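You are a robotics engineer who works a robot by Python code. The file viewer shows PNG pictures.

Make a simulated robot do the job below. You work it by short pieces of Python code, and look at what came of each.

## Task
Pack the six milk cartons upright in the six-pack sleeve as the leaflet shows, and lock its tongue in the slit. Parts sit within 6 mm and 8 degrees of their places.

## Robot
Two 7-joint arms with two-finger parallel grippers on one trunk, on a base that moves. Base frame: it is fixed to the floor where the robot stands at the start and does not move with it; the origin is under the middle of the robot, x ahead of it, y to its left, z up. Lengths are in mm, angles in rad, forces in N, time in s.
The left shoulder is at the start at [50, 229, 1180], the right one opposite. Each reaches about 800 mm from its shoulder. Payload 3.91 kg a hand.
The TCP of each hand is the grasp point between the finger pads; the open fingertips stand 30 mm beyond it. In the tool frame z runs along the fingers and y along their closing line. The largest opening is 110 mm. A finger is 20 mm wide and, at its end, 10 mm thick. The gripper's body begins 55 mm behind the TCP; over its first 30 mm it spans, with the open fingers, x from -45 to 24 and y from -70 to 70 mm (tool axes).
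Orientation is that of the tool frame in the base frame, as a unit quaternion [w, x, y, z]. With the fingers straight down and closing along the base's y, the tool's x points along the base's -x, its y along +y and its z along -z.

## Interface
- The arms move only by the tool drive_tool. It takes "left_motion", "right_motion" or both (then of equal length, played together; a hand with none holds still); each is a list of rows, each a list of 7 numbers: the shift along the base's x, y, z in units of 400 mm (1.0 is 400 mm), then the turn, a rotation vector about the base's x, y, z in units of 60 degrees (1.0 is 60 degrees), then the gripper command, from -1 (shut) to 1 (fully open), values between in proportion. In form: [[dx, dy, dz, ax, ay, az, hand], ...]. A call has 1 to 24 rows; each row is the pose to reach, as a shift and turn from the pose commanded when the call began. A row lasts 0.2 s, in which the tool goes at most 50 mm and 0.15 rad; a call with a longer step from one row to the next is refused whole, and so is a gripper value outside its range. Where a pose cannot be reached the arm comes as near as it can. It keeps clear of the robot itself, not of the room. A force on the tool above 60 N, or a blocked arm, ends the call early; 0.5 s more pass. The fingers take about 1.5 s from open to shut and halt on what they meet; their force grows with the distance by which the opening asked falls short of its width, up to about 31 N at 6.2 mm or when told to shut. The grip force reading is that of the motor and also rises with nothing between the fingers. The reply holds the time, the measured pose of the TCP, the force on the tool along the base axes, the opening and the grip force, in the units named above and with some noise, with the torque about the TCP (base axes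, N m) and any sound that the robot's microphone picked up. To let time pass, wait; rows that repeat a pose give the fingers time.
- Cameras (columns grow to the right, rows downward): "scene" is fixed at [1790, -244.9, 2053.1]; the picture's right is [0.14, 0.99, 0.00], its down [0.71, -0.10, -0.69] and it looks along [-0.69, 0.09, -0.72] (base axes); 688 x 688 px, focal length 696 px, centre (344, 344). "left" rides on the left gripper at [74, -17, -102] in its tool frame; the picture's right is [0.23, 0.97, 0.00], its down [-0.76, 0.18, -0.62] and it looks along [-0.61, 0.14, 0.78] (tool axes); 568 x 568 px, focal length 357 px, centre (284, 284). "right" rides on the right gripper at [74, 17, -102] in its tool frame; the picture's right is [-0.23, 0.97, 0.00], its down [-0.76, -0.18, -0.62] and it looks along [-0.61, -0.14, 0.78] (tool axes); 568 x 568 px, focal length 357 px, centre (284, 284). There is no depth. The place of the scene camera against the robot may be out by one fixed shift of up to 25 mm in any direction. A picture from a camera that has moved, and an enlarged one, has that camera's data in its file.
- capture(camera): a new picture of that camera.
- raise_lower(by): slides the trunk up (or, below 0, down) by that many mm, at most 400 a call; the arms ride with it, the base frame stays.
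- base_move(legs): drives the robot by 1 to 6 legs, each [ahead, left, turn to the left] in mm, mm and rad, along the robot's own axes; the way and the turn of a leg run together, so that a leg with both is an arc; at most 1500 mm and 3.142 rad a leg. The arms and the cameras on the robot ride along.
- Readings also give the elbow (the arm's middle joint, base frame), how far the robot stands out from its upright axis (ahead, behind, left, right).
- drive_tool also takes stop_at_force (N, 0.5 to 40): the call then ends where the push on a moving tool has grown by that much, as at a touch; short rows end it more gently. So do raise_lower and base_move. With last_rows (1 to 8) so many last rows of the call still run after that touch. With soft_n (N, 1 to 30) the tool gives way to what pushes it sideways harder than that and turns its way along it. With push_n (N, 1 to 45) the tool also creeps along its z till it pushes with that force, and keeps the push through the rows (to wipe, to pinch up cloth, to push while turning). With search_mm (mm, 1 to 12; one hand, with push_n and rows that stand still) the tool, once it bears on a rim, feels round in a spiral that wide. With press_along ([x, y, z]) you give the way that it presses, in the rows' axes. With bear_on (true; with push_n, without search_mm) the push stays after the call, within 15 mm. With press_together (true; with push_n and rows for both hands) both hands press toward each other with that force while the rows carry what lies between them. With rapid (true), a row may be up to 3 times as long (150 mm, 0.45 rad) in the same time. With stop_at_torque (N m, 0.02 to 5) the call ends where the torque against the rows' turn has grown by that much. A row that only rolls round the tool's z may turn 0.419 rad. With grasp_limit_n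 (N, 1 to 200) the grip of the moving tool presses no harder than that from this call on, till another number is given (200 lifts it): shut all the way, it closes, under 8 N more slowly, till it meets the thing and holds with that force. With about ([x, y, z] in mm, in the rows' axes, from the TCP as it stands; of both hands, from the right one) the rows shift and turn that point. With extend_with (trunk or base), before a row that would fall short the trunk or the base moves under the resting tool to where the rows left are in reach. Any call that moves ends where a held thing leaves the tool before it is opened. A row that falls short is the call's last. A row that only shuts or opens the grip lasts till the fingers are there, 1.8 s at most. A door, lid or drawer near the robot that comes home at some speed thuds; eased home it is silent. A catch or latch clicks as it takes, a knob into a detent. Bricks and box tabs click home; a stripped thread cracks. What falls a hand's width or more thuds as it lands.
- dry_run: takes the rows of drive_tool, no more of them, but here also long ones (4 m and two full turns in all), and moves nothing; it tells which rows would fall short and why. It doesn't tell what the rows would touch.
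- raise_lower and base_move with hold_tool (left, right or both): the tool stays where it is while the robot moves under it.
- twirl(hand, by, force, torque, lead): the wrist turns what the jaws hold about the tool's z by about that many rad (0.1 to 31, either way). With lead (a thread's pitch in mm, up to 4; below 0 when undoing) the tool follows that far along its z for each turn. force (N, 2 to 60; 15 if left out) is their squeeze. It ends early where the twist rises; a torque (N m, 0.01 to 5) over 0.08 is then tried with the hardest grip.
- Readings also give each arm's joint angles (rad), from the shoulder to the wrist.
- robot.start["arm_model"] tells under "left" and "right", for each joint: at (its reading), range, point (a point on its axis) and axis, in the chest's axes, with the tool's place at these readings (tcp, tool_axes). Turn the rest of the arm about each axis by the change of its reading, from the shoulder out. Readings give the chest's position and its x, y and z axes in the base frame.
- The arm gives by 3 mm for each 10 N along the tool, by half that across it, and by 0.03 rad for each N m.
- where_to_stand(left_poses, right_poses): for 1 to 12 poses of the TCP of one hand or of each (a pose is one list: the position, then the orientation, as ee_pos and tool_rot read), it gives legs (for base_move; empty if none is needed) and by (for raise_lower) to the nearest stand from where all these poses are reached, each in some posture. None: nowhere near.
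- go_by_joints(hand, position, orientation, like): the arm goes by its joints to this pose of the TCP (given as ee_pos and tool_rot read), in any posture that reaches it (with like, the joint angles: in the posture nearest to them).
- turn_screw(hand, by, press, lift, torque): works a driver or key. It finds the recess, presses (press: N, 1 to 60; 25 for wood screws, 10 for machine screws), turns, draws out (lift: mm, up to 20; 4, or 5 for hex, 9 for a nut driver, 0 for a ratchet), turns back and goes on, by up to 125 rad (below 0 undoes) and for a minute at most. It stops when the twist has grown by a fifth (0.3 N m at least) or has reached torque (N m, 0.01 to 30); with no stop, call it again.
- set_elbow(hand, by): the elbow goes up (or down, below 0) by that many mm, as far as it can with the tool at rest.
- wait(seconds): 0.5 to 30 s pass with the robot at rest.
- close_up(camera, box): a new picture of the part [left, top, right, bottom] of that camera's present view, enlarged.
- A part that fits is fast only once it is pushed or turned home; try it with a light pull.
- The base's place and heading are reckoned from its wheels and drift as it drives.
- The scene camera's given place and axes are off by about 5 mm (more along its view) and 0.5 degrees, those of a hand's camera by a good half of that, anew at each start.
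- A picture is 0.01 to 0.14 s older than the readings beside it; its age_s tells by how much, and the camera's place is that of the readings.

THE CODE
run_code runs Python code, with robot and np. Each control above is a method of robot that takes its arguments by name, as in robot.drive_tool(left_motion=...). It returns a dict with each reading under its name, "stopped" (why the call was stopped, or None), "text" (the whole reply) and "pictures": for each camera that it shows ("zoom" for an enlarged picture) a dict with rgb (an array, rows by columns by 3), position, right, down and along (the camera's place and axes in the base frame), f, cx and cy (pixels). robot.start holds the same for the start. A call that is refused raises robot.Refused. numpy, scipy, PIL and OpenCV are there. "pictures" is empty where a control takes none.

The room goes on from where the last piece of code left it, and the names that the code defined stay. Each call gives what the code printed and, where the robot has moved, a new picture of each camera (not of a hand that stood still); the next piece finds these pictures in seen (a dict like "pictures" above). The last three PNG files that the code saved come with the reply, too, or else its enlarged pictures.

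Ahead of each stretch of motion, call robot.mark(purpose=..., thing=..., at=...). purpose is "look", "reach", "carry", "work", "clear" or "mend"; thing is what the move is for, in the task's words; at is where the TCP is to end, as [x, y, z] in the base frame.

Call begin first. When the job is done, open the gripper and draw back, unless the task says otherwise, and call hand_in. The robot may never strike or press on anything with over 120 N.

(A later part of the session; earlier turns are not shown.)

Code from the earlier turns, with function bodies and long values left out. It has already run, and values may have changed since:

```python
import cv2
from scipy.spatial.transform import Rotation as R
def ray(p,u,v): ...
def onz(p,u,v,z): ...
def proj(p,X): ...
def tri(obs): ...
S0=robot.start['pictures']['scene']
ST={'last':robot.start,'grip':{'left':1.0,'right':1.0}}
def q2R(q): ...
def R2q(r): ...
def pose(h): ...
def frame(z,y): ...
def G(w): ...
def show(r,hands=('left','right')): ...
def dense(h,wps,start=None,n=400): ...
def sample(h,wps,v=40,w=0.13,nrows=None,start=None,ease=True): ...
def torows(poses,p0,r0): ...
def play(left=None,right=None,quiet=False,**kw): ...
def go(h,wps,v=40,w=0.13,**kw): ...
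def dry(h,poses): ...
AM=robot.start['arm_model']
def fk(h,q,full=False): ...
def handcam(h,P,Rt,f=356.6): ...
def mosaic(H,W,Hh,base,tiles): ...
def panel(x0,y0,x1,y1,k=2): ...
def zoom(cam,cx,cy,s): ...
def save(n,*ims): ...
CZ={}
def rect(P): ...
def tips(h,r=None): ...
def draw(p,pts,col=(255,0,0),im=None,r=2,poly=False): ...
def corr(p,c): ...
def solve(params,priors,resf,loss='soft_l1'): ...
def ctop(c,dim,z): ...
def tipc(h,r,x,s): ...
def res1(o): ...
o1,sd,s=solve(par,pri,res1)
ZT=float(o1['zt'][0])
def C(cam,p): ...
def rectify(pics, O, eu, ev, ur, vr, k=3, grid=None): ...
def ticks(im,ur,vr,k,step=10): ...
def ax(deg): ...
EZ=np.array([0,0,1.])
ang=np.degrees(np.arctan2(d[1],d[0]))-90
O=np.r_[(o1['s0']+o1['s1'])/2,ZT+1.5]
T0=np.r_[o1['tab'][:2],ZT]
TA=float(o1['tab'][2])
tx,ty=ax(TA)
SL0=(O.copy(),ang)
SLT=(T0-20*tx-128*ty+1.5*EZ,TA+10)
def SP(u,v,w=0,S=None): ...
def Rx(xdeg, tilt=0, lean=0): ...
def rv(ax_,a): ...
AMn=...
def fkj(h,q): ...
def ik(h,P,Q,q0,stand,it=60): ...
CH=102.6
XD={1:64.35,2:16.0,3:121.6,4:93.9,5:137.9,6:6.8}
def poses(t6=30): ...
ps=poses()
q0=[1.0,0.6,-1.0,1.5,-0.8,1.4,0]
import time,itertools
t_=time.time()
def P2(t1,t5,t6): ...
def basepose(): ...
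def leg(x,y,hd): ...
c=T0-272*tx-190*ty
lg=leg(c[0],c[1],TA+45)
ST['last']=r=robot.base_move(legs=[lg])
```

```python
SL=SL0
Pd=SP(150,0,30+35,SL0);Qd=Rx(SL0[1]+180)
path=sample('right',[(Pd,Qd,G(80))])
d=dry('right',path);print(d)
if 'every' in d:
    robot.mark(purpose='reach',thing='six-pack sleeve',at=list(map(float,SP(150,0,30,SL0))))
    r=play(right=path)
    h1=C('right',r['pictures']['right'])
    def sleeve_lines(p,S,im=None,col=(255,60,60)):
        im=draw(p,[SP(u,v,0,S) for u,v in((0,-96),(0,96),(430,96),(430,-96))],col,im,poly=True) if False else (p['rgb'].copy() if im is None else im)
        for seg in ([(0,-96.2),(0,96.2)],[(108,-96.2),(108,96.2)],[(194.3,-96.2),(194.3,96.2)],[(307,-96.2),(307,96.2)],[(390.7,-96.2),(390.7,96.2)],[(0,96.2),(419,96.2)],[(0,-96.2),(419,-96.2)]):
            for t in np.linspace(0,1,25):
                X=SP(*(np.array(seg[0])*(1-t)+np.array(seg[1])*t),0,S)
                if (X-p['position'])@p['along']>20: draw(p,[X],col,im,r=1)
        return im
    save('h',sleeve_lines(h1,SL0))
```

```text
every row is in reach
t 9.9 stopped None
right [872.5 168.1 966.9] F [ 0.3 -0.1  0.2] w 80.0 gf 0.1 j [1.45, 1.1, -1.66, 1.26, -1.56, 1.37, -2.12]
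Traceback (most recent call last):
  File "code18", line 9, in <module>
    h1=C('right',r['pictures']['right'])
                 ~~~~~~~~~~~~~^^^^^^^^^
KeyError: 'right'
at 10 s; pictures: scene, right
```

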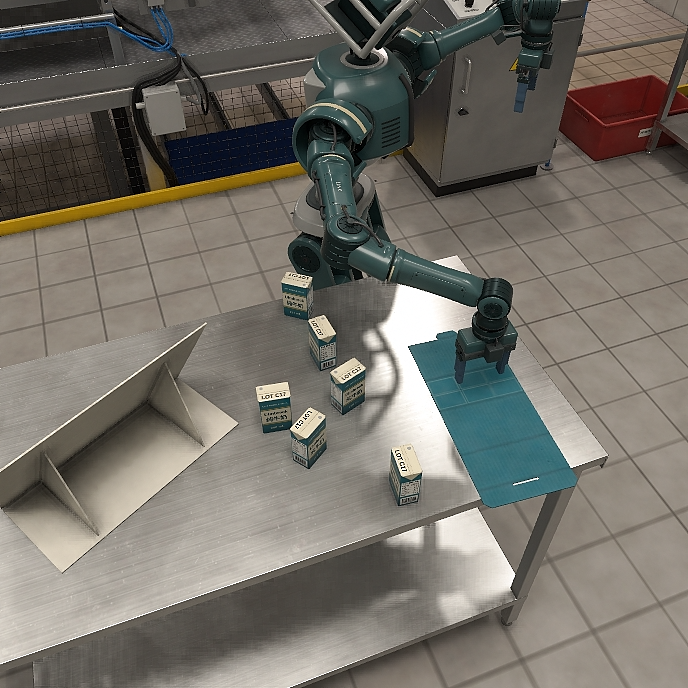

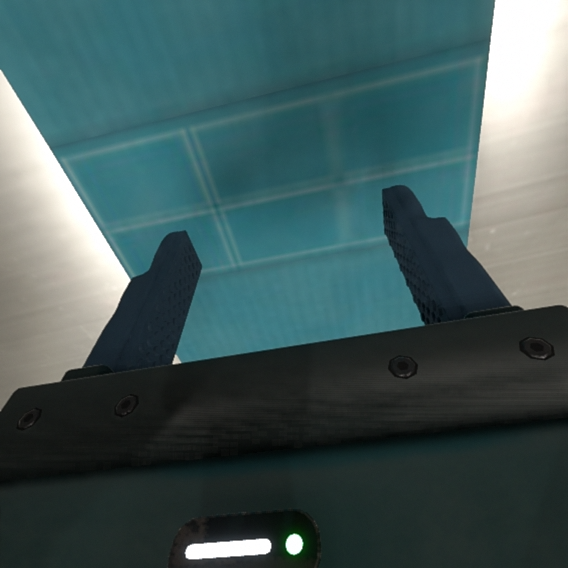

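```python
r=robot.capture(camera='right');print(r.keys());print(r['text'])
print(ST['last']['pictures'].keys(), ST['last']['text'])
h1raw=r['pictures']['right'];h1=C('right',h1raw)
eu,ev=ax(SL0[1])
im=rectify([h1],SL0[0],eu,ev,(60,240),(-115,115),3)
ima=ticks(np.clip((im.astype(float)-20)*1.8,0,255).astype('uint8'),(60,240),(-115,115),3)
c=proj(C('scene',S0),pose('right')[0]);fz2=zoom('scene',c[0],c[1],100)
save('h',ima,draw(C('scene',fz2),tips('right')))
```

```text
dict_keys(['stopped', 'text', 'taken', 'pictures'])
taken
dict_keys([]) time_s: 9.9
left_ee_pos: [286.3, 402.8, 1264.7]
left_tool_rot: [0.001, -0.482, 0.876, 0.0]
left_contact_force: [-0.6, -0.3, 0.0]
left_torque: [0.0, 0.04, -0.04]
left_width: 109.9
left_finger_force: 0.0
left_joint angles: [1.951, 0.675, -1.323, 1.805, -1.141, 1.953, -1.888]
left_elbow: [16.5, 452.8, 1333.0]
right_ee_pos: [872.5, 168.1, 966.9]
right_tool_rot: [0.0, -0.07, 0.998, 0.003]
right_contact_force: [0.3, -0.1, 0.2]
right_torque: [0.01, -0.03, 0.0]
right_width: 80.0
right_finger_force: 0.1
right_joint angles: [1.452, 1.101, -1.655, 1.258, -1.56, 1.372, -2.119]
right_elbow: [736.4, -94.5, 1214.1]
right joints allow a turn about the tool's z of: [5.061, -0.873]
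trunk travel left (down, up): [-461.0, 42.0]
robot x, y, heading: [209.4, -7.4, 1.007]
stands out: [559.0, 295.0, 474.0, 555.0]
chest position: [207.6, -6.3, 1236.1]
chest axes: [[0.534, 0.8455, -0.0002], [-0.8455, 0.534, 0.0], [0.0001, 0.0001, 1.0]]
at 10 s; pictures: h.png
```

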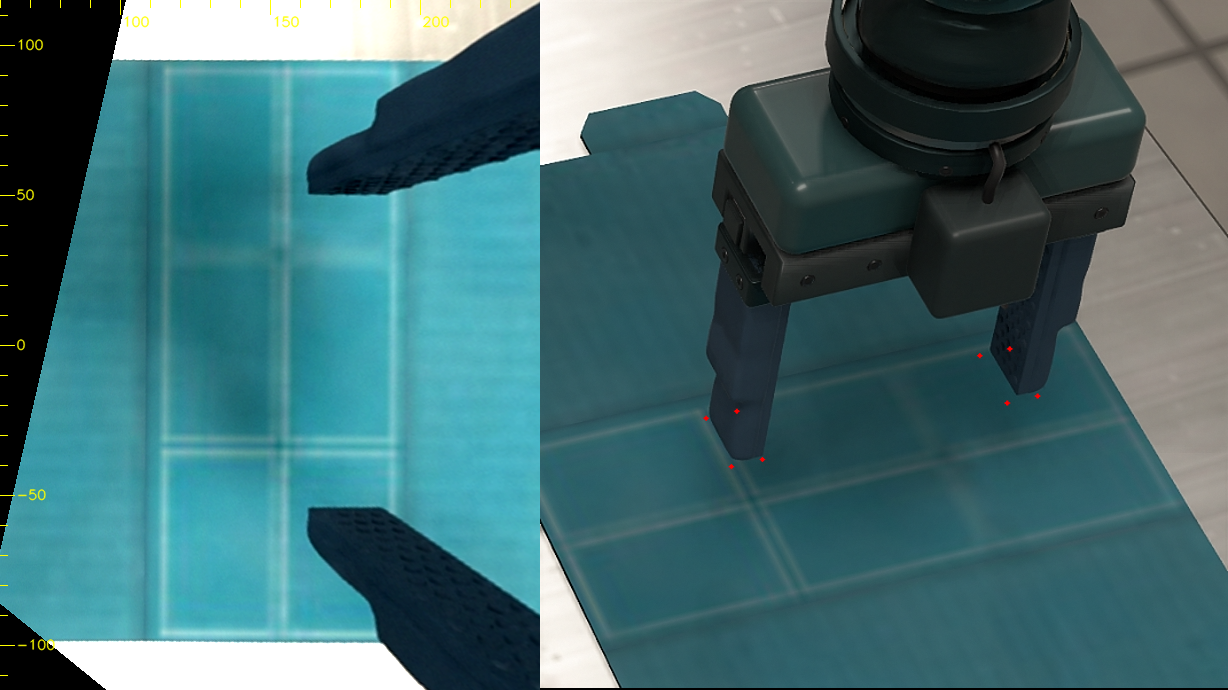

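```python
p,Q=pose('right')
robot.mark(purpose='reach',thing='six-pack sleeve',at=[float(p[0]),float(p[1]),932.])
path=[(p+[0,0,-dz],Qd,G(80)) for dz in (10,20,28,33,37,41)]
r=play(right=path,stop_at_force=3)
print(r['text'])
```

```text
t 12.3 stopped stopped in row 6 (right hand): the force on the tool changed by as much as was asked; the commanded pose now lies on the row's line, as far along as the tool got
right [872.6 166.1 932.1] F [-0.1  0.2  1.6] w 80.0 gf 0.0 j [1.38, 1.07, -1.66, 1.21, -1.57, 1.3, -2.13]
time_s: 12.3
left_ee_pos: [286.0, 402.7, 1264.7]
left_tool_rot: [0.001, -0.482, 0.876, 0.0]
left_contact_force: [-0.7, -0.1, -0.3]
left_torque: [0.01, 0.01, 0.02]
left_width: 109.9
left_finger_force: 0.0
left_joint angles: [1.951, 0.675, -1.323, 1.805, -1.141, 1.953, -1.888]
left_elbow: [15.1, 452.2, 1335.5]
right_ee_pos: [872.6, 166.1, 932.1]
right_tool_rot: [-0.001, -0.072, 0.997, -0.002]
right_contact_force: [-0.1, 0.2, 1.6]
right_torque: [0.0, 0.0, 0.04]
right_width: 80.0
right_finger_force: 0.0
right_joint angles: [1.381, 1.072, -1.663, 1.211, -1.566, 1.302, -2.133]
right_elbow: [735.5, -89.6, 1203.9]
right joints allow a turn about the tool's z of: [5.061, -0.873]
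trunk travel left (down, up): [-457.0, 46.0]
robot x, y, heading: [209.4, -7.4, 1.007]
stands out: [559.0, 295.0, 474.0, 551.0]
chest position: [207.5, -6.5, 1236.1]
chest axes: [[0.534, 0.8455, 0.0001], [-0.8455, 0.534, -0.0001], [-0.0001, -0.0001, 1.0]]
stopped in row 6 (right hand): the force on the tool changed by as much as was asked; the commanded pose now lies on the row's line, as far along as the tool got
at 12 s; pictures: scene, right
```

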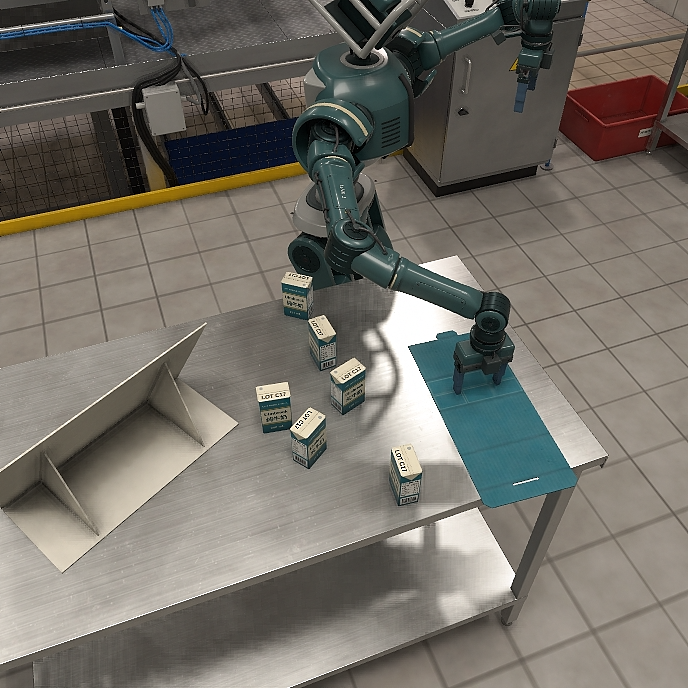

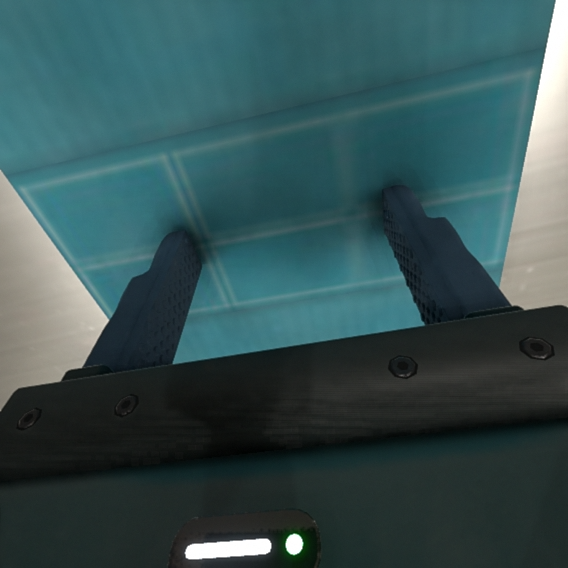

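```python
ST['cmd']={}
def cpose(h): return ST['cmd'].get(h) or pose(h)
def dense(h,wps,start=None,n=400,_d=dense):
    return _d(h,wps,start if start is not None else cpose(h),n)
def play(left=None,right=None,quiet=False,blend=0.35,**kw):
    seq={k:list(v) for k,v in (('left',left),('right',right)) if v}
    N=max(len(v) for v in seq.values())
    for v in seq.values(): v+= [v[-1]]*(N-len(v))
    st={h:cpose(h) for h in seq}
    nch=int(np.ceil(N/24)); bs=[round(i*N/nch) for i in range(nch+1)]
    for i0,i1 in zip(bs[:-1],bs[1:]):
        r=robot.drive_tool(**{h+'_motion':torows(v[i0:i1],*st[h]) for h,v in seq.items()},**kw)
        ST['last']=r
        for h,v in seq.items(): ST['grip'][h]=v[i1-1][2]; st[h]=v[i1-1][:2]
        if r['stopped']: break
    for h in seq:
        pm,qm=pose(h);pc,qc=st[h];err=pm-pc;er=(qm*qc.inv()).as_rotvec()
        if r['stopped'] or 'push_n' in kw or 'soft_n' in kw or np.linalg.norm(err)>8: ST['cmd'][h]=(pm,qc if np.linalg.norm(er)<0.02 else qm)
        else:
            b=blend if np.linalg.norm(r[h+'_contact_force'])<3.5 else 0
            ST['cmd'][h]=(pc+b*err,R.from_rotvec(b*er)*qc)
        if not quiet: print(h,'err',err,np.round(np.degrees(er),2).tolist())
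    if not quiet: show(r,tuple(seq))
    return r
def dry(h,poses):
    k=max(1,int(np.ceil(len(poses)/24))); ps=poses[::-1][::k][::-1]
    return robot.dry_run(**{h+'_motion':torows(ps,*cpose(h))})['text']
p,Q=pose('right');dT=R.from_euler('z',SLT[1]-SL0[1],degrees=True)
pe=SLT[0]+dT.apply(p-SL0[0]);pe[2]=p[2];Qe=dT*Q
path=[(p,Q,G(80))]*3+sample('right',[(pe,Qe,G(80))],v=18)
print(pe,len(path),dry('right',path))
robot.mark(purpose='work',thing='six-pack sleeve',at=list(map(float,pe)))
r=play(right=path,push_n=8)
```

```text
[586.1 168.  932.1] 20 every row is in reach
right err [1.3 1.3 0.3] [0.28, -0.15, -0.45]
t 16.8 stopped None
right [587.4 169.3 932.4] F [ 3.5 -0.6  7.8] w 80.0 gf 0.0 j [1.3, 1.05, -1.69, 2.17, -1.88, 1.37, -1.36]
at 17 s; pictures: scene, right
```

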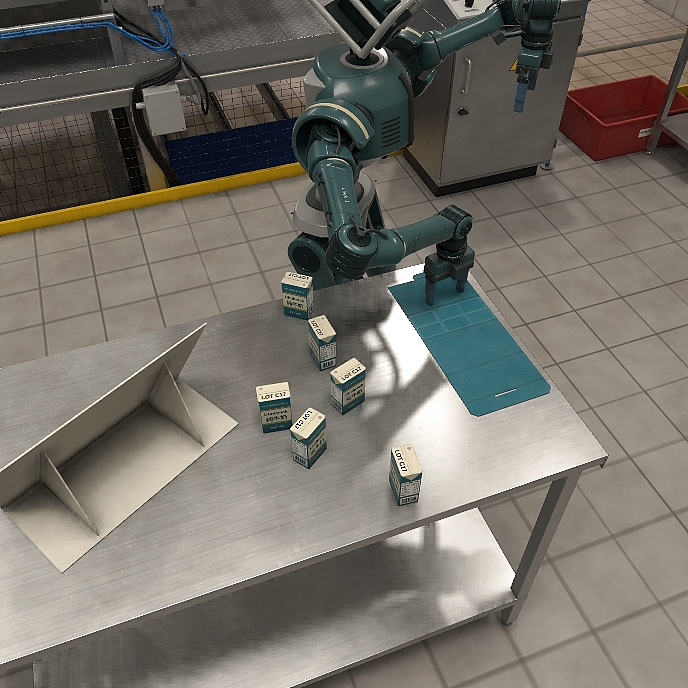

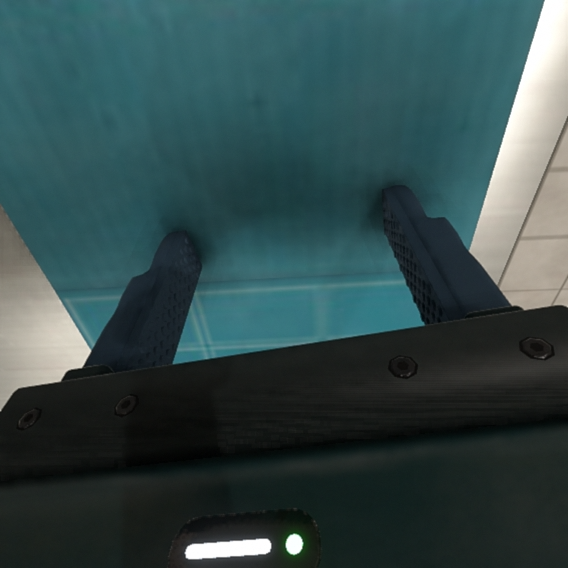

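```python
def scene_rect(a0,a1,y0,y1,k=2.5,z=None,S=None):
    O_=(T0.copy() if S is None else S[0].copy());O_[2]=z or ZT+1;e1,e2=(tx,ty) if S is None else ax(S[1])
    Sc=C('scene',S0);uv=np.array([proj(Sc,O_+a*e1+b*e2) for a in(a0,a1) for b in(y0,y1)]);lo=uv.min(0);hi=uv.max(0)
    pics=[]
    for x in np.arange(lo[0]+50,hi[0]+50,105):
        for y in np.arange(lo[1]+50,hi[1]+50,105): pics.append(C('scene',zoom('scene',x,y,114)))
    return ticks(rectify(pics,O_,e1,e2,(a0,a1),(y0,y1),k),(a0,a1),(y0,y1),k)
save('t',scene_rect(-50,520,-260,60,2.5))
```

```text
at 17 s; pictures: t.png
```

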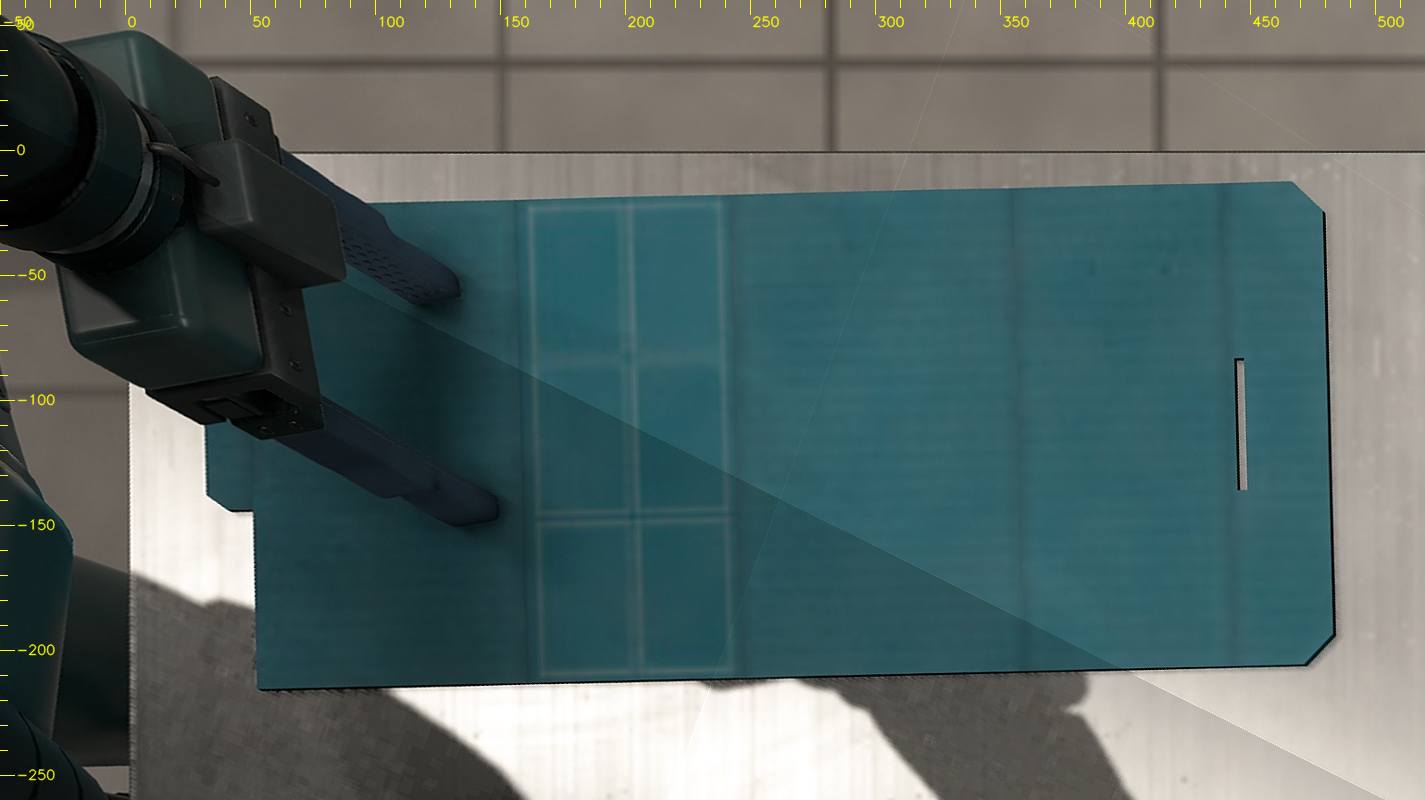

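```python
SL=(T0+51.1*tx-119.3*ty+1.0*EZ,TA+1.33)
def slide(S,St,v=6,push=14):
    p,Q=cpose('right');dT=R.from_euler('z',St[1]-S[1],degrees=True)
    pe=St[0]+dT.apply(p-S[0]);pe[2]=p[2];Qe=dT*Q
    path=[(p,Q,G(80))]*3+sample('right',[(pe,Qe,G(80))],v=v,w=0.02)
    print(pe,len(path),dry('right',path))
    robot.mark(purpose='work',thing='six-pack sleeve',at=list(map(float,pe)))
    return play(right=path,push_n=push)
r=slide(SL,SLT)
save('t',scene_rect(-50,520,-260,60,2.5))
```

```text
[513.5 156.5 932.4] 17 every row is in reach
right err [ 1.3  0.6 -0.8] [0.52, -0.52, -0.39]
t 20.6 stopped None
right [514.8 157.1 931.6] F [ 6.3 -0.2 15.9] w 79.9 gf 0.1 j [1.27, 0.91, -1.71, 2.32, -1.98, 1.43, -1.22]
at 21 s; pictures: scene, right, t.png
```

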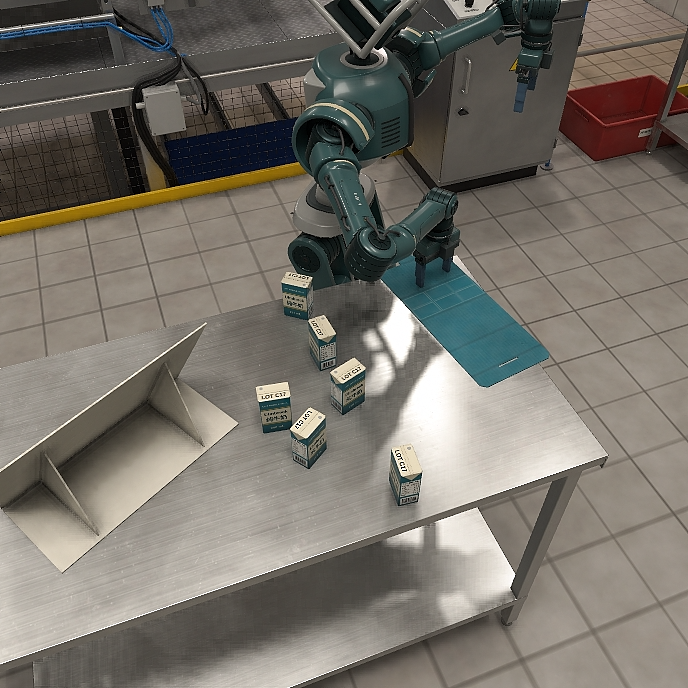

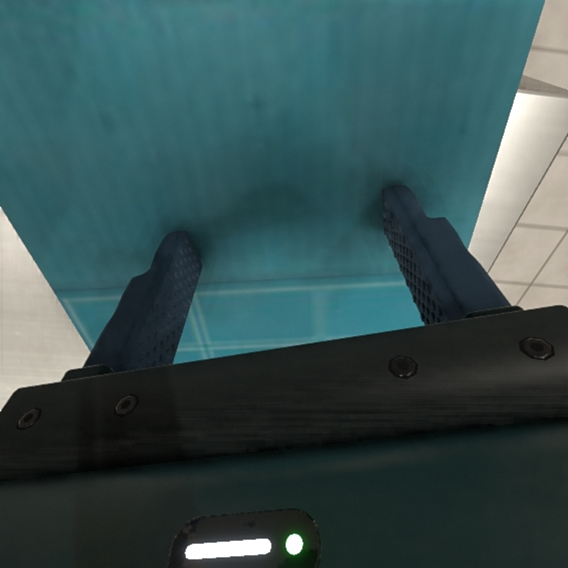

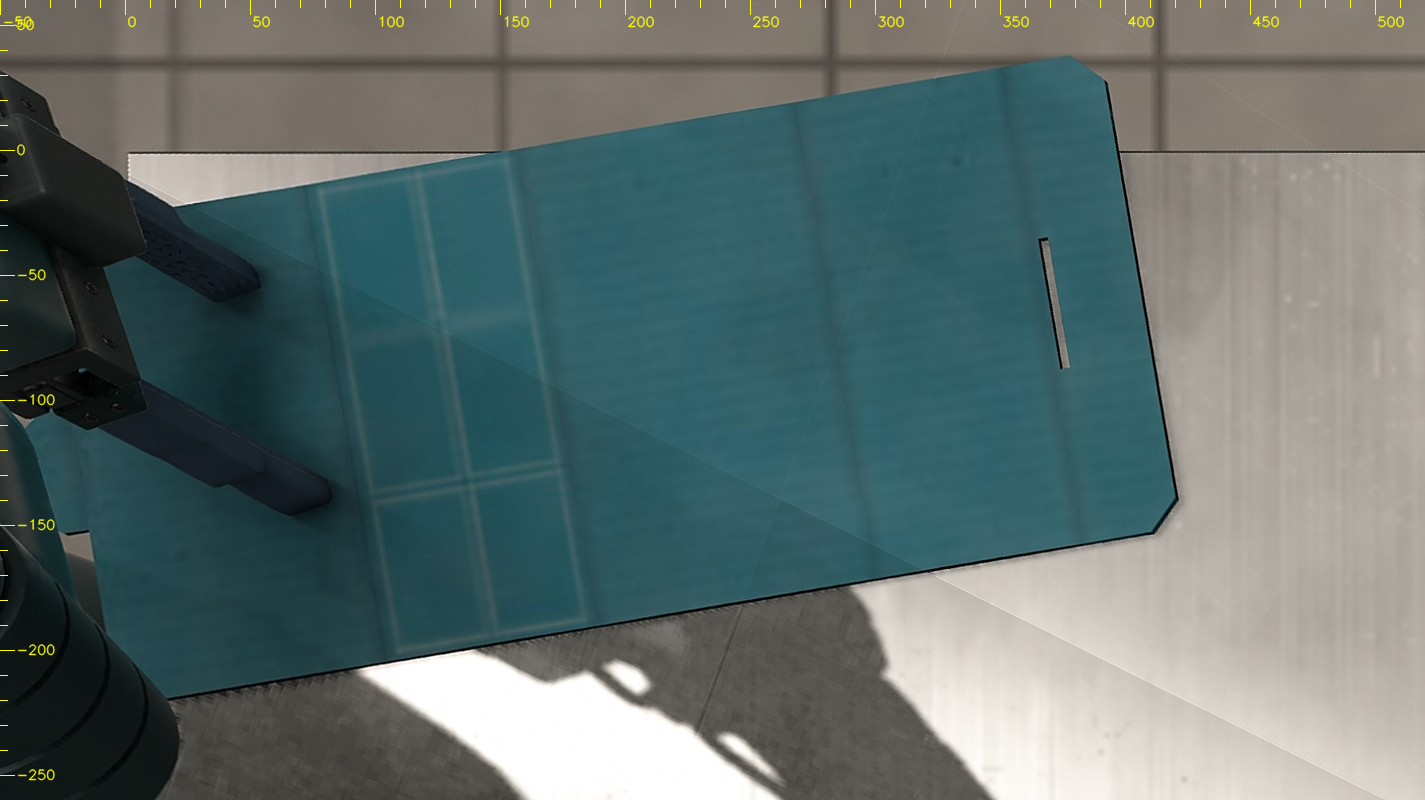

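```python
ZT=900.8;CH=103.2
CP={k:o1['c%d'%k].copy() for k in XD}
p,Q=cpose('right')
g6=np.r_[CP[6][:2],ZT+CH-15];Q6=Rx(CP[6][2],30)
wps=[(p+[0,0,45],Q),([640,110,1090],Rx(150)),([850,30,1110],Rx(75,12)),(g6+[0,0,70],Q6,G(80))]
path=sample('right',wps,v=42,w=0.145)
d=dry('right',path);print(len(path),d)
if 'every' in d:
    robot.mark(purpose='reach',thing='milk carton',at=list(map(float,g6)))
    r=play(right=path)
def hand(h='right'): return C(h,robot.capture(camera=h)['pictures'][h])
def topview(p,c,k=5,r=50,z=None):
    e1,e2=ax(c[2]);O_=np.r_[c[:2],ZT+CH if z is None else z]
    im=ticks(rectify([p],O_,e1,e2,(-r,r),(-r,r),k),(-r,r),(-r,r),k)
    cv2.rectangle(im,(int((r-31)*k),int((r-18)*k)),(int((r+31)*k),int((r+18)*k)),(255,0,0),1)
    return im
h6=hand()
save('h',topview(h6,CP[6]),topview(C('scene',CZ[6]),CP[6]))
save('t',scene_rect(-50,450,-130,130,2.8,S=SLT,z=ZT+1.5))
```

```text
27 right hand would fall short: row 13, 14 (row 13: joint 7 at its end (1 is at the shoulder); short by 37.0 mm and 3.176 rad; another posture of the arm reaches the last pose; with extend_with the robot looks for a place from which the rows are in reach)
at 21 s; pictures: scene, h.png, t.png
```

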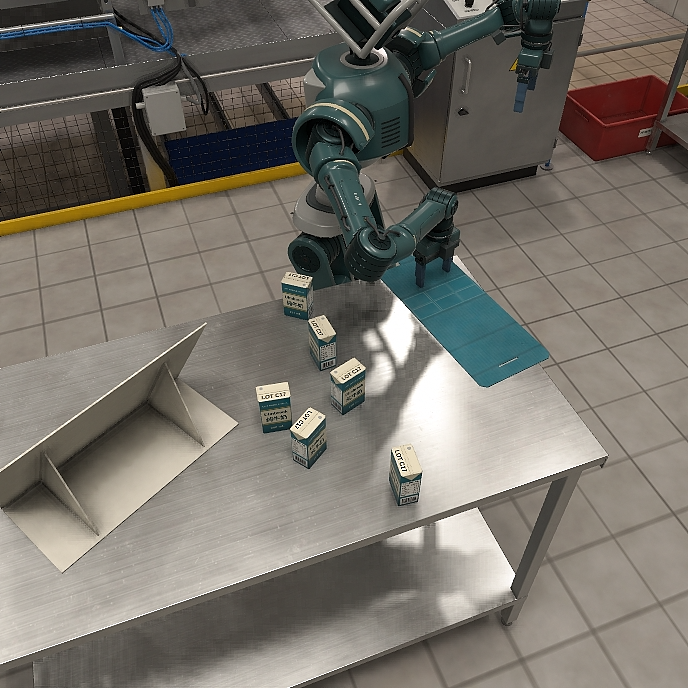

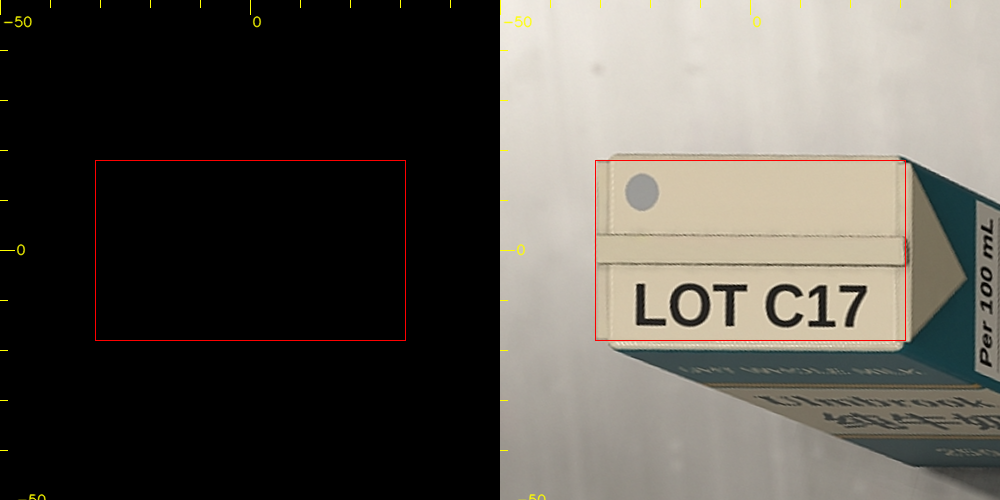

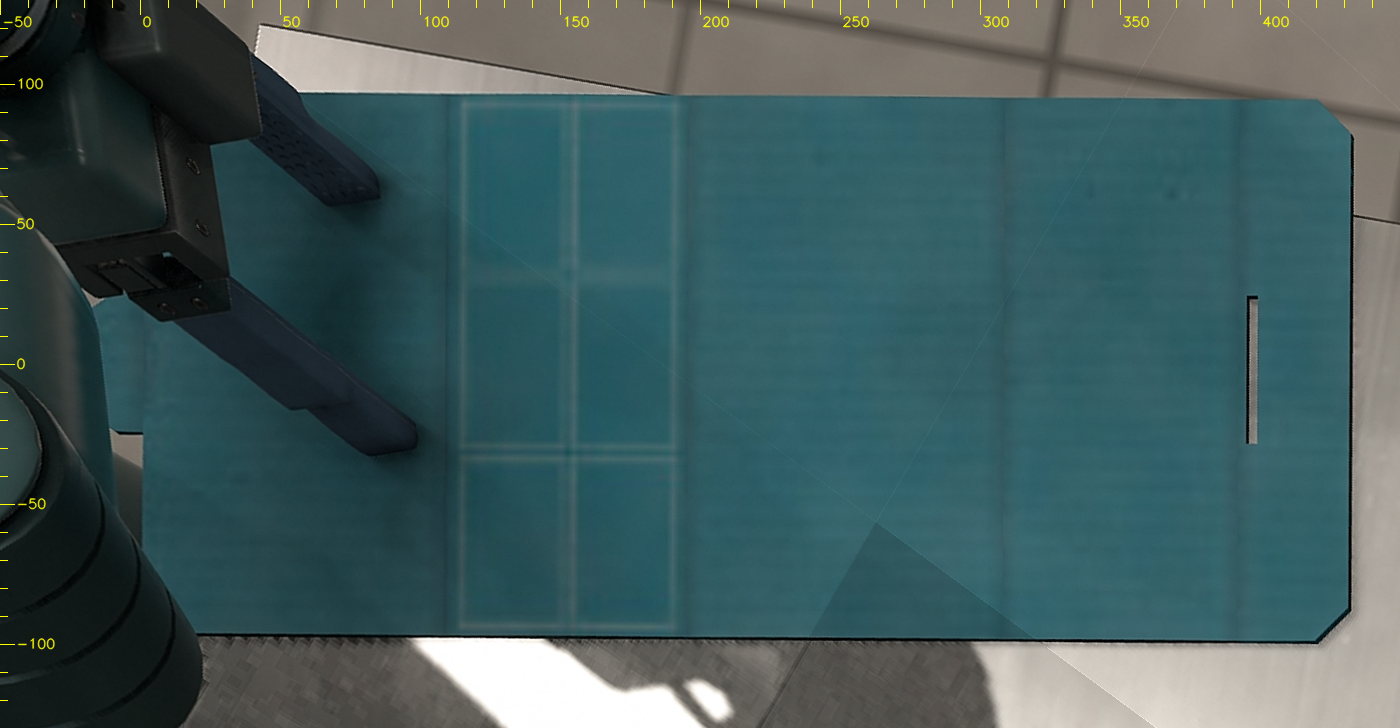

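```python
SL=(SP(1.3,0.7,0,SLT),SLT[1]-0.4);SL[0][2]=ZT+1.5
def torows(poses,p0,r0):
    rows=[];prev=np.zeros(3)
    for p,r,g in poses:
        v=(r*r0.inv()).as_rotvec();n=np.linalg.norm(v)
        if n>1e-6:
            alt=v*(1-2*np.pi/n)
            if np.linalg.norm(alt-prev)<np.linalg.norm(v-prev): v=alt
        prev=v;rows.append(list(map(float,np.r_[(p-p0)/400,v/(np.pi/3),np.clip(g,-1,1)])))
    return rows
path=sample('right',wps,v=42,w=0.145)
d=dry('right',path);print(len(path),d)
if 'every' in d:
    robot.mark(purpose='reach',thing='milk carton',at=list(map(float,g6)))
    r=play(right=path)
    h6=hand()
    save('h',topview(h6,CP[6]),topview(C('scene',CZ[6]),CP[6]))
```

```text
27 every row is in reach
right err [-2.6  0.3 -5. ] [-0.14, 0.03, -0.1]
t 26.9 stopped None
right [1097.3  -34.  1054. ] F [-0.8  0.1  0.1] w 80.0 gf 0.1 j [1.35, 1.33, -1.34, 0.82, -1.83, 1.06, 0.42]
at 27 s; pictures: scene, right, h.png
```

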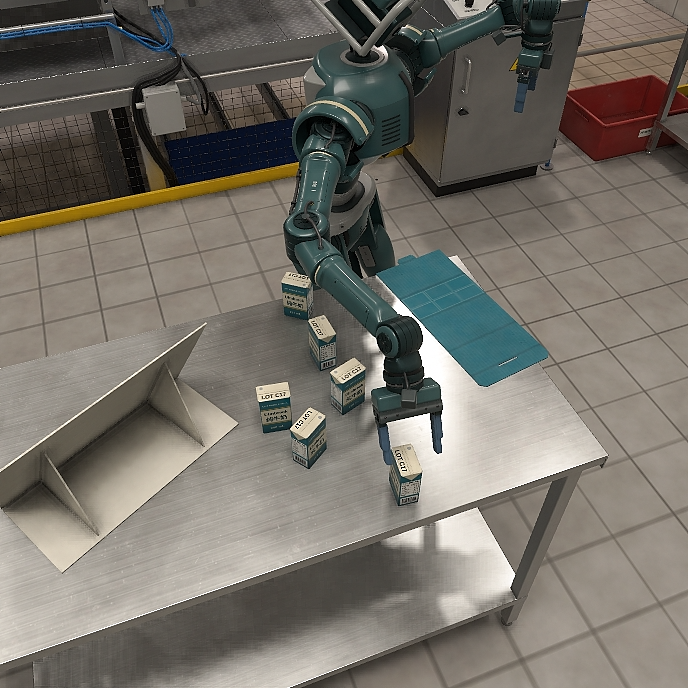

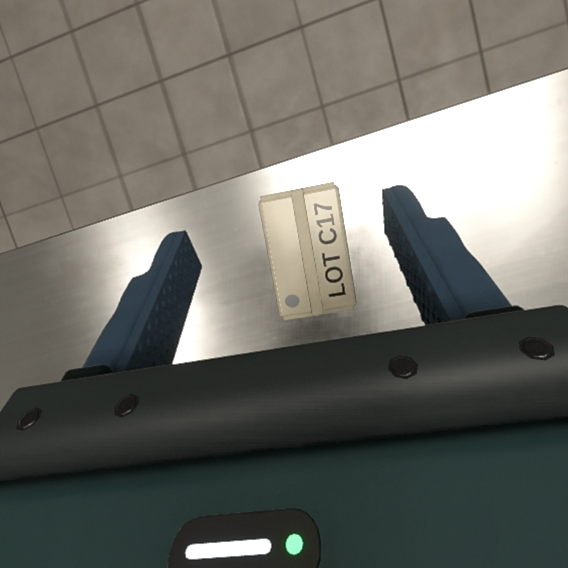

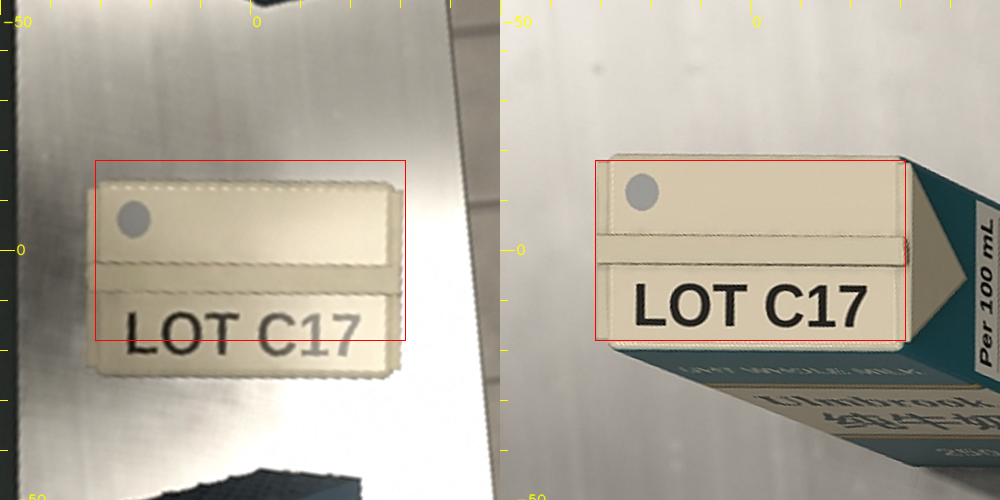

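```python
def off(c,dl,dw,da):
    e1,e2=ax(c[2]);return np.r_[c[:2]+(dl*e1+dw*e2)[:2],c[2]+da]
c6=off(CP[6],-0.7,-5.7,-0.6)
ST['cmd']['right']=pose('right')
DEP=15
g6=np.r_[c6[:2],ZT+CH-DEP];Q6=Rx(c6[2],30)
robot.mark(purpose='reach',thing='milk carton',at=list(map(float,g6)))
path=sample('right',[(g6+[0,0,35],Q6,G(72)),(g6,Q6,G(62))],v=22)
path+=[(g6,Q6,G(62)),(g6,Q6,-1)]
r=play(right=path,grasp_limit_n=20)
gp6=pose('right')
pl=SP(171.5,-63,CH-DEP);Qp=Rx(SL[1]+90,30)
path=sample('right',[(g6+[-5,2,35],Q6),([900,45,1060],Rx(50,30)),(pl+[25,0,45],Rx(SL[1]+84,30)),(pl+[0,0,16],Qp)],v=38,w=0.13)
d=dry('right',path);print(len(path),d)
if 'every' in d and 34<r['right_width']<42:
    robot.mark(purpose='carry',thing='milk carton',at=list(map(float,pl)))
    r=play(right=path)
    hp=hand()
    def sview(p,ur=(90,230),vr=(-110,110),k=4,w=0,gain=1.8):
        e1,e2=ax(SL[1]);im=rectify([p] if isinstance(p,dict) else p,SP(0,0,w),e1,e2,ur,vr,k)
        return ticks(np.clip((im.astype(float)-(20 if gain>1 else 0))*gain,0,255).astype('uint8'),ur,vr,k)
    save('h',sview(hp),sview(hp,w=pose('right')[0][2]+DEP-SL[0][2],gain=1))
```

```text
right err [-2.7 -0.9 -0.7] [0.51, -0.05, 0.31]
t 29.2 stopped None
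right [1097.2  -41.   988.3] F [0.5 1.5 1.1] w 39.8 gf 18.9 j [1.18, 1.3, -1.36, 0.74, -1.72, 0.89, 0.41]
17 every row is in reach
right err [ 2.6 -1.7  0.8] [0.01, 0.25, -0.13]
t 33.0 stopped None
right [ 631.1  114.4 1007.3] F [-0.5  0.6 -3.4] w 39.8 gf 18.6 j [1.07, 1.69, -1.38, 2.35, -1.57, 0.81, -0.35]
at 33 s; pictures: scene, right, h.png
```

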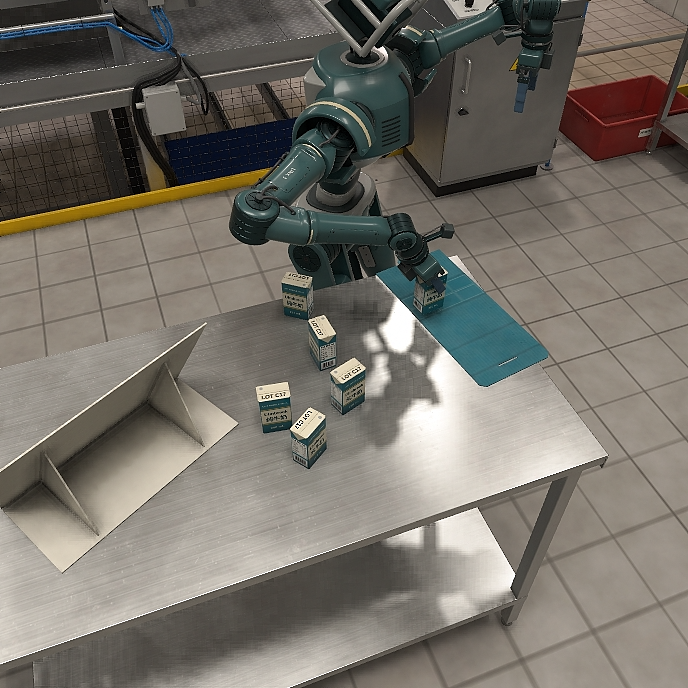

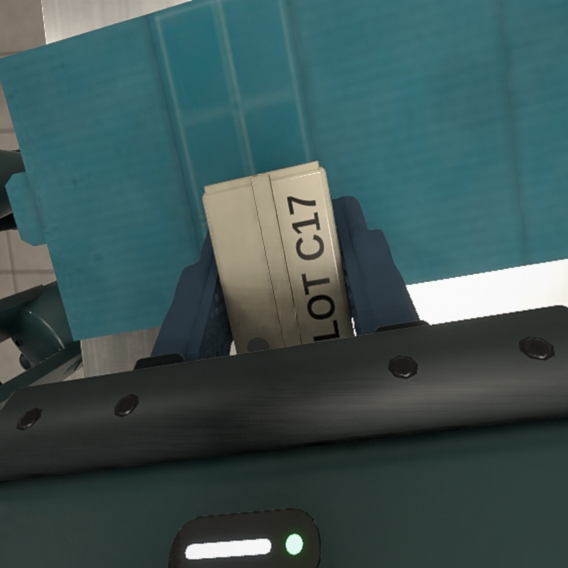

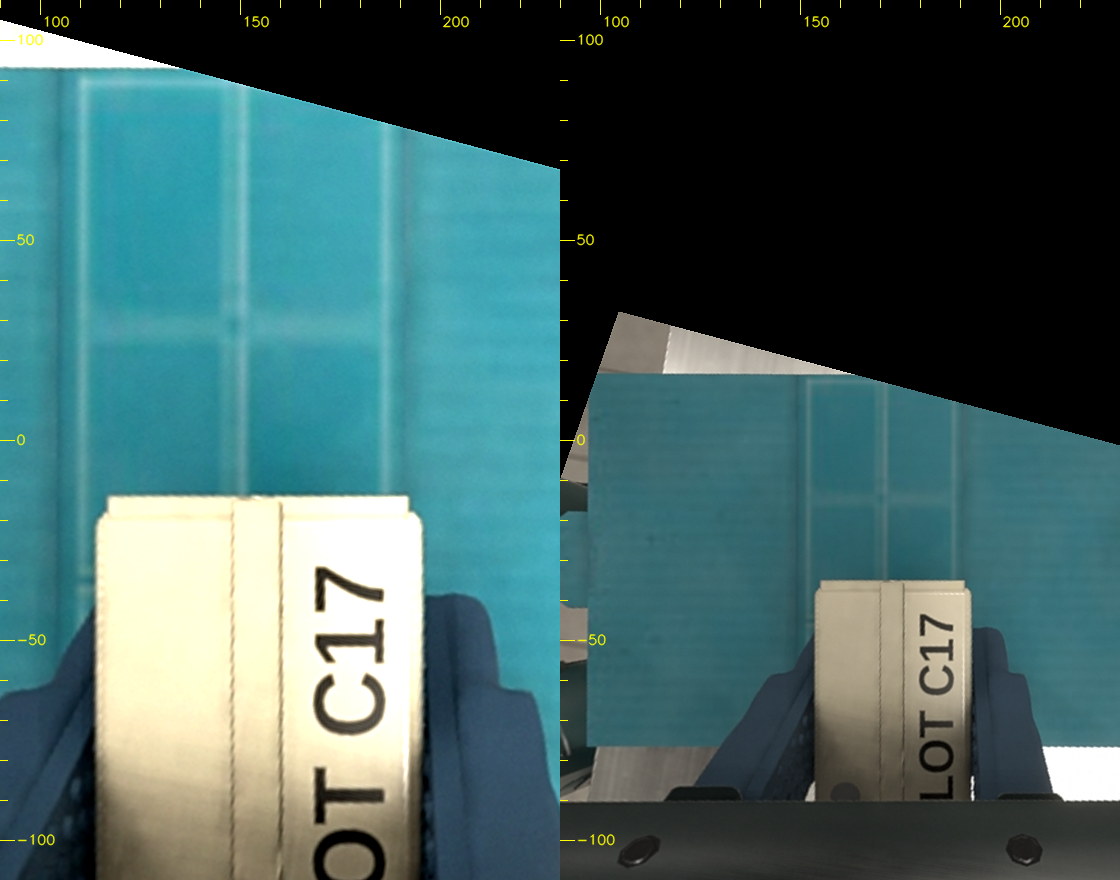

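```python
SLs=SL
SL=(SP(-3.1,-3.0,0,SLs),SLs[1])
def uvw(X,S=None):
    S=S or SL;e1,e2=ax(S[1]);d=np.array(X)-S[0];return np.array([d@e1,d@e2,d[2]])
def setdown(tcp,Q,h='right',above=4.5,f=2.5):
    ST['cmd'][h]=(pose(h)[0],cpose(h)[1]);g=ST['grip'][h]
    path=sample(h,[(tcp+[0,0,above],Q)],v=7,w=0.06)
    play(**{h:path},quiet=True,blend=1.0);print('above',uvw(pose(h)[0])-uvw(tcp))
    r=play(**{h:[(tcp+[0,0,dz],Q,g) for dz in(above/2,0,-2,-4,-6)]},stop_at_force=f,quiet=True)
    print('down',uvw(pose(h)[0])-uvw(tcp),r['stopped'] and r['stopped'][:18],r[h+'_contact_force']);return r
tcp=SP(172,-63+0.8,0);tcp[2]=gp6[0][2]+1.5
r=setdown(tcp,Qp)
def szoom(X,s=100):
    c=proj(C('scene',S0),X);return C('scene',zoom('scene',c[0],c[1],s))
zz=szoom(SP(150,0,30),110)
save('h',zz,sview(hand()))
```

```text
above [-0.6  1.1  5.2]
down [-1.5 -1.   1.3] stopped in row 3 ( [-1.2, -0.9, -2.7]
at 35 s; pictures: scene, right, h.png
```

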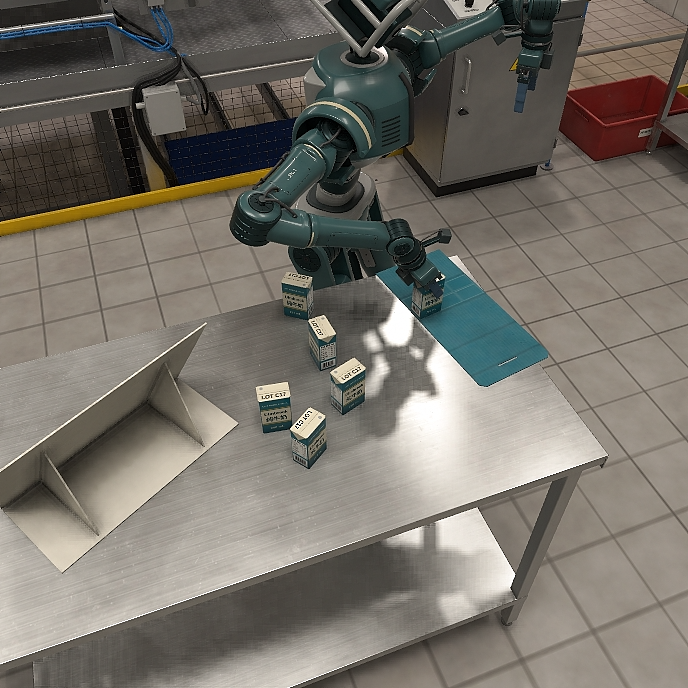

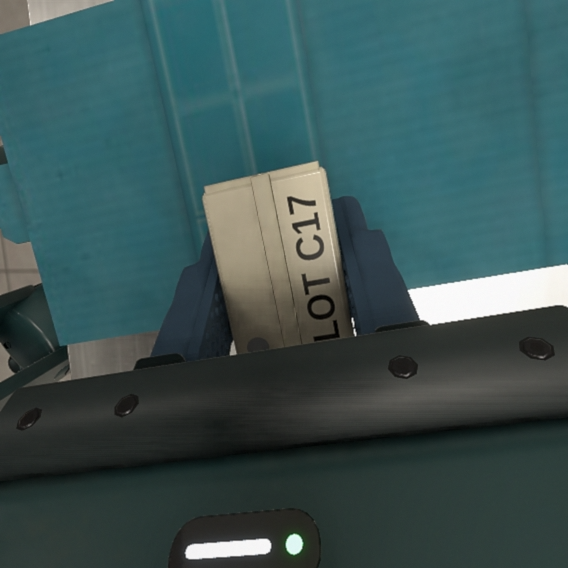

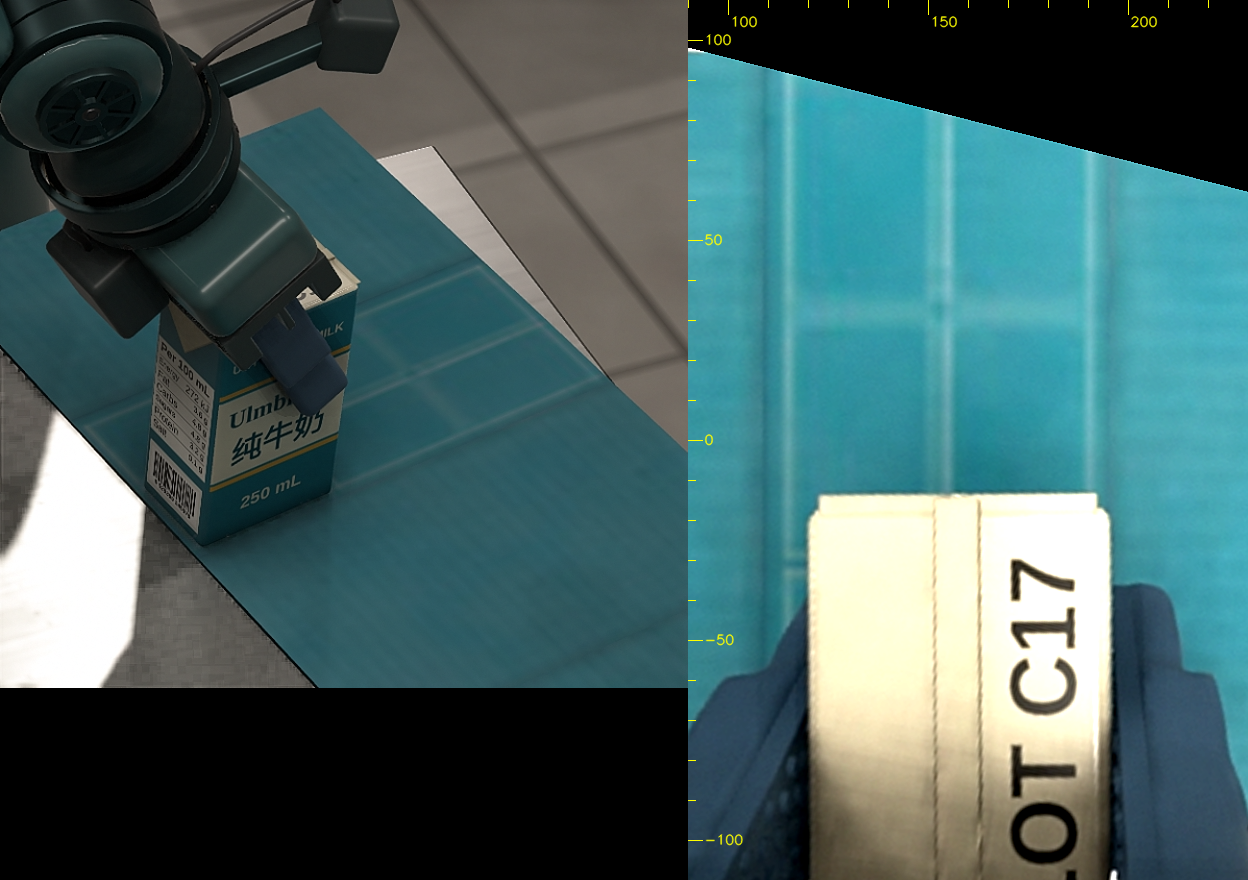

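```python
def sv_scene(p,ur=(100,220),vr=(-110,110),k=4,w=0,gain=2.0,S=None):
    S=S or SLs;e1,e2=ax(S[1]);im=rectify([p] if isinstance(p,dict) else p,SP(0,0,w,S),e1,e2,ur,vr,k)
    return ticks(np.clip((im.astype(float)-(15 if gain>1 else 0))*gain,0,255).astype('uint8'),ur,vr,k)
save('h',sv_scene(zz,(130,220),(-110,10),7))
```

```text
at 35 s; pictures: h.png
```

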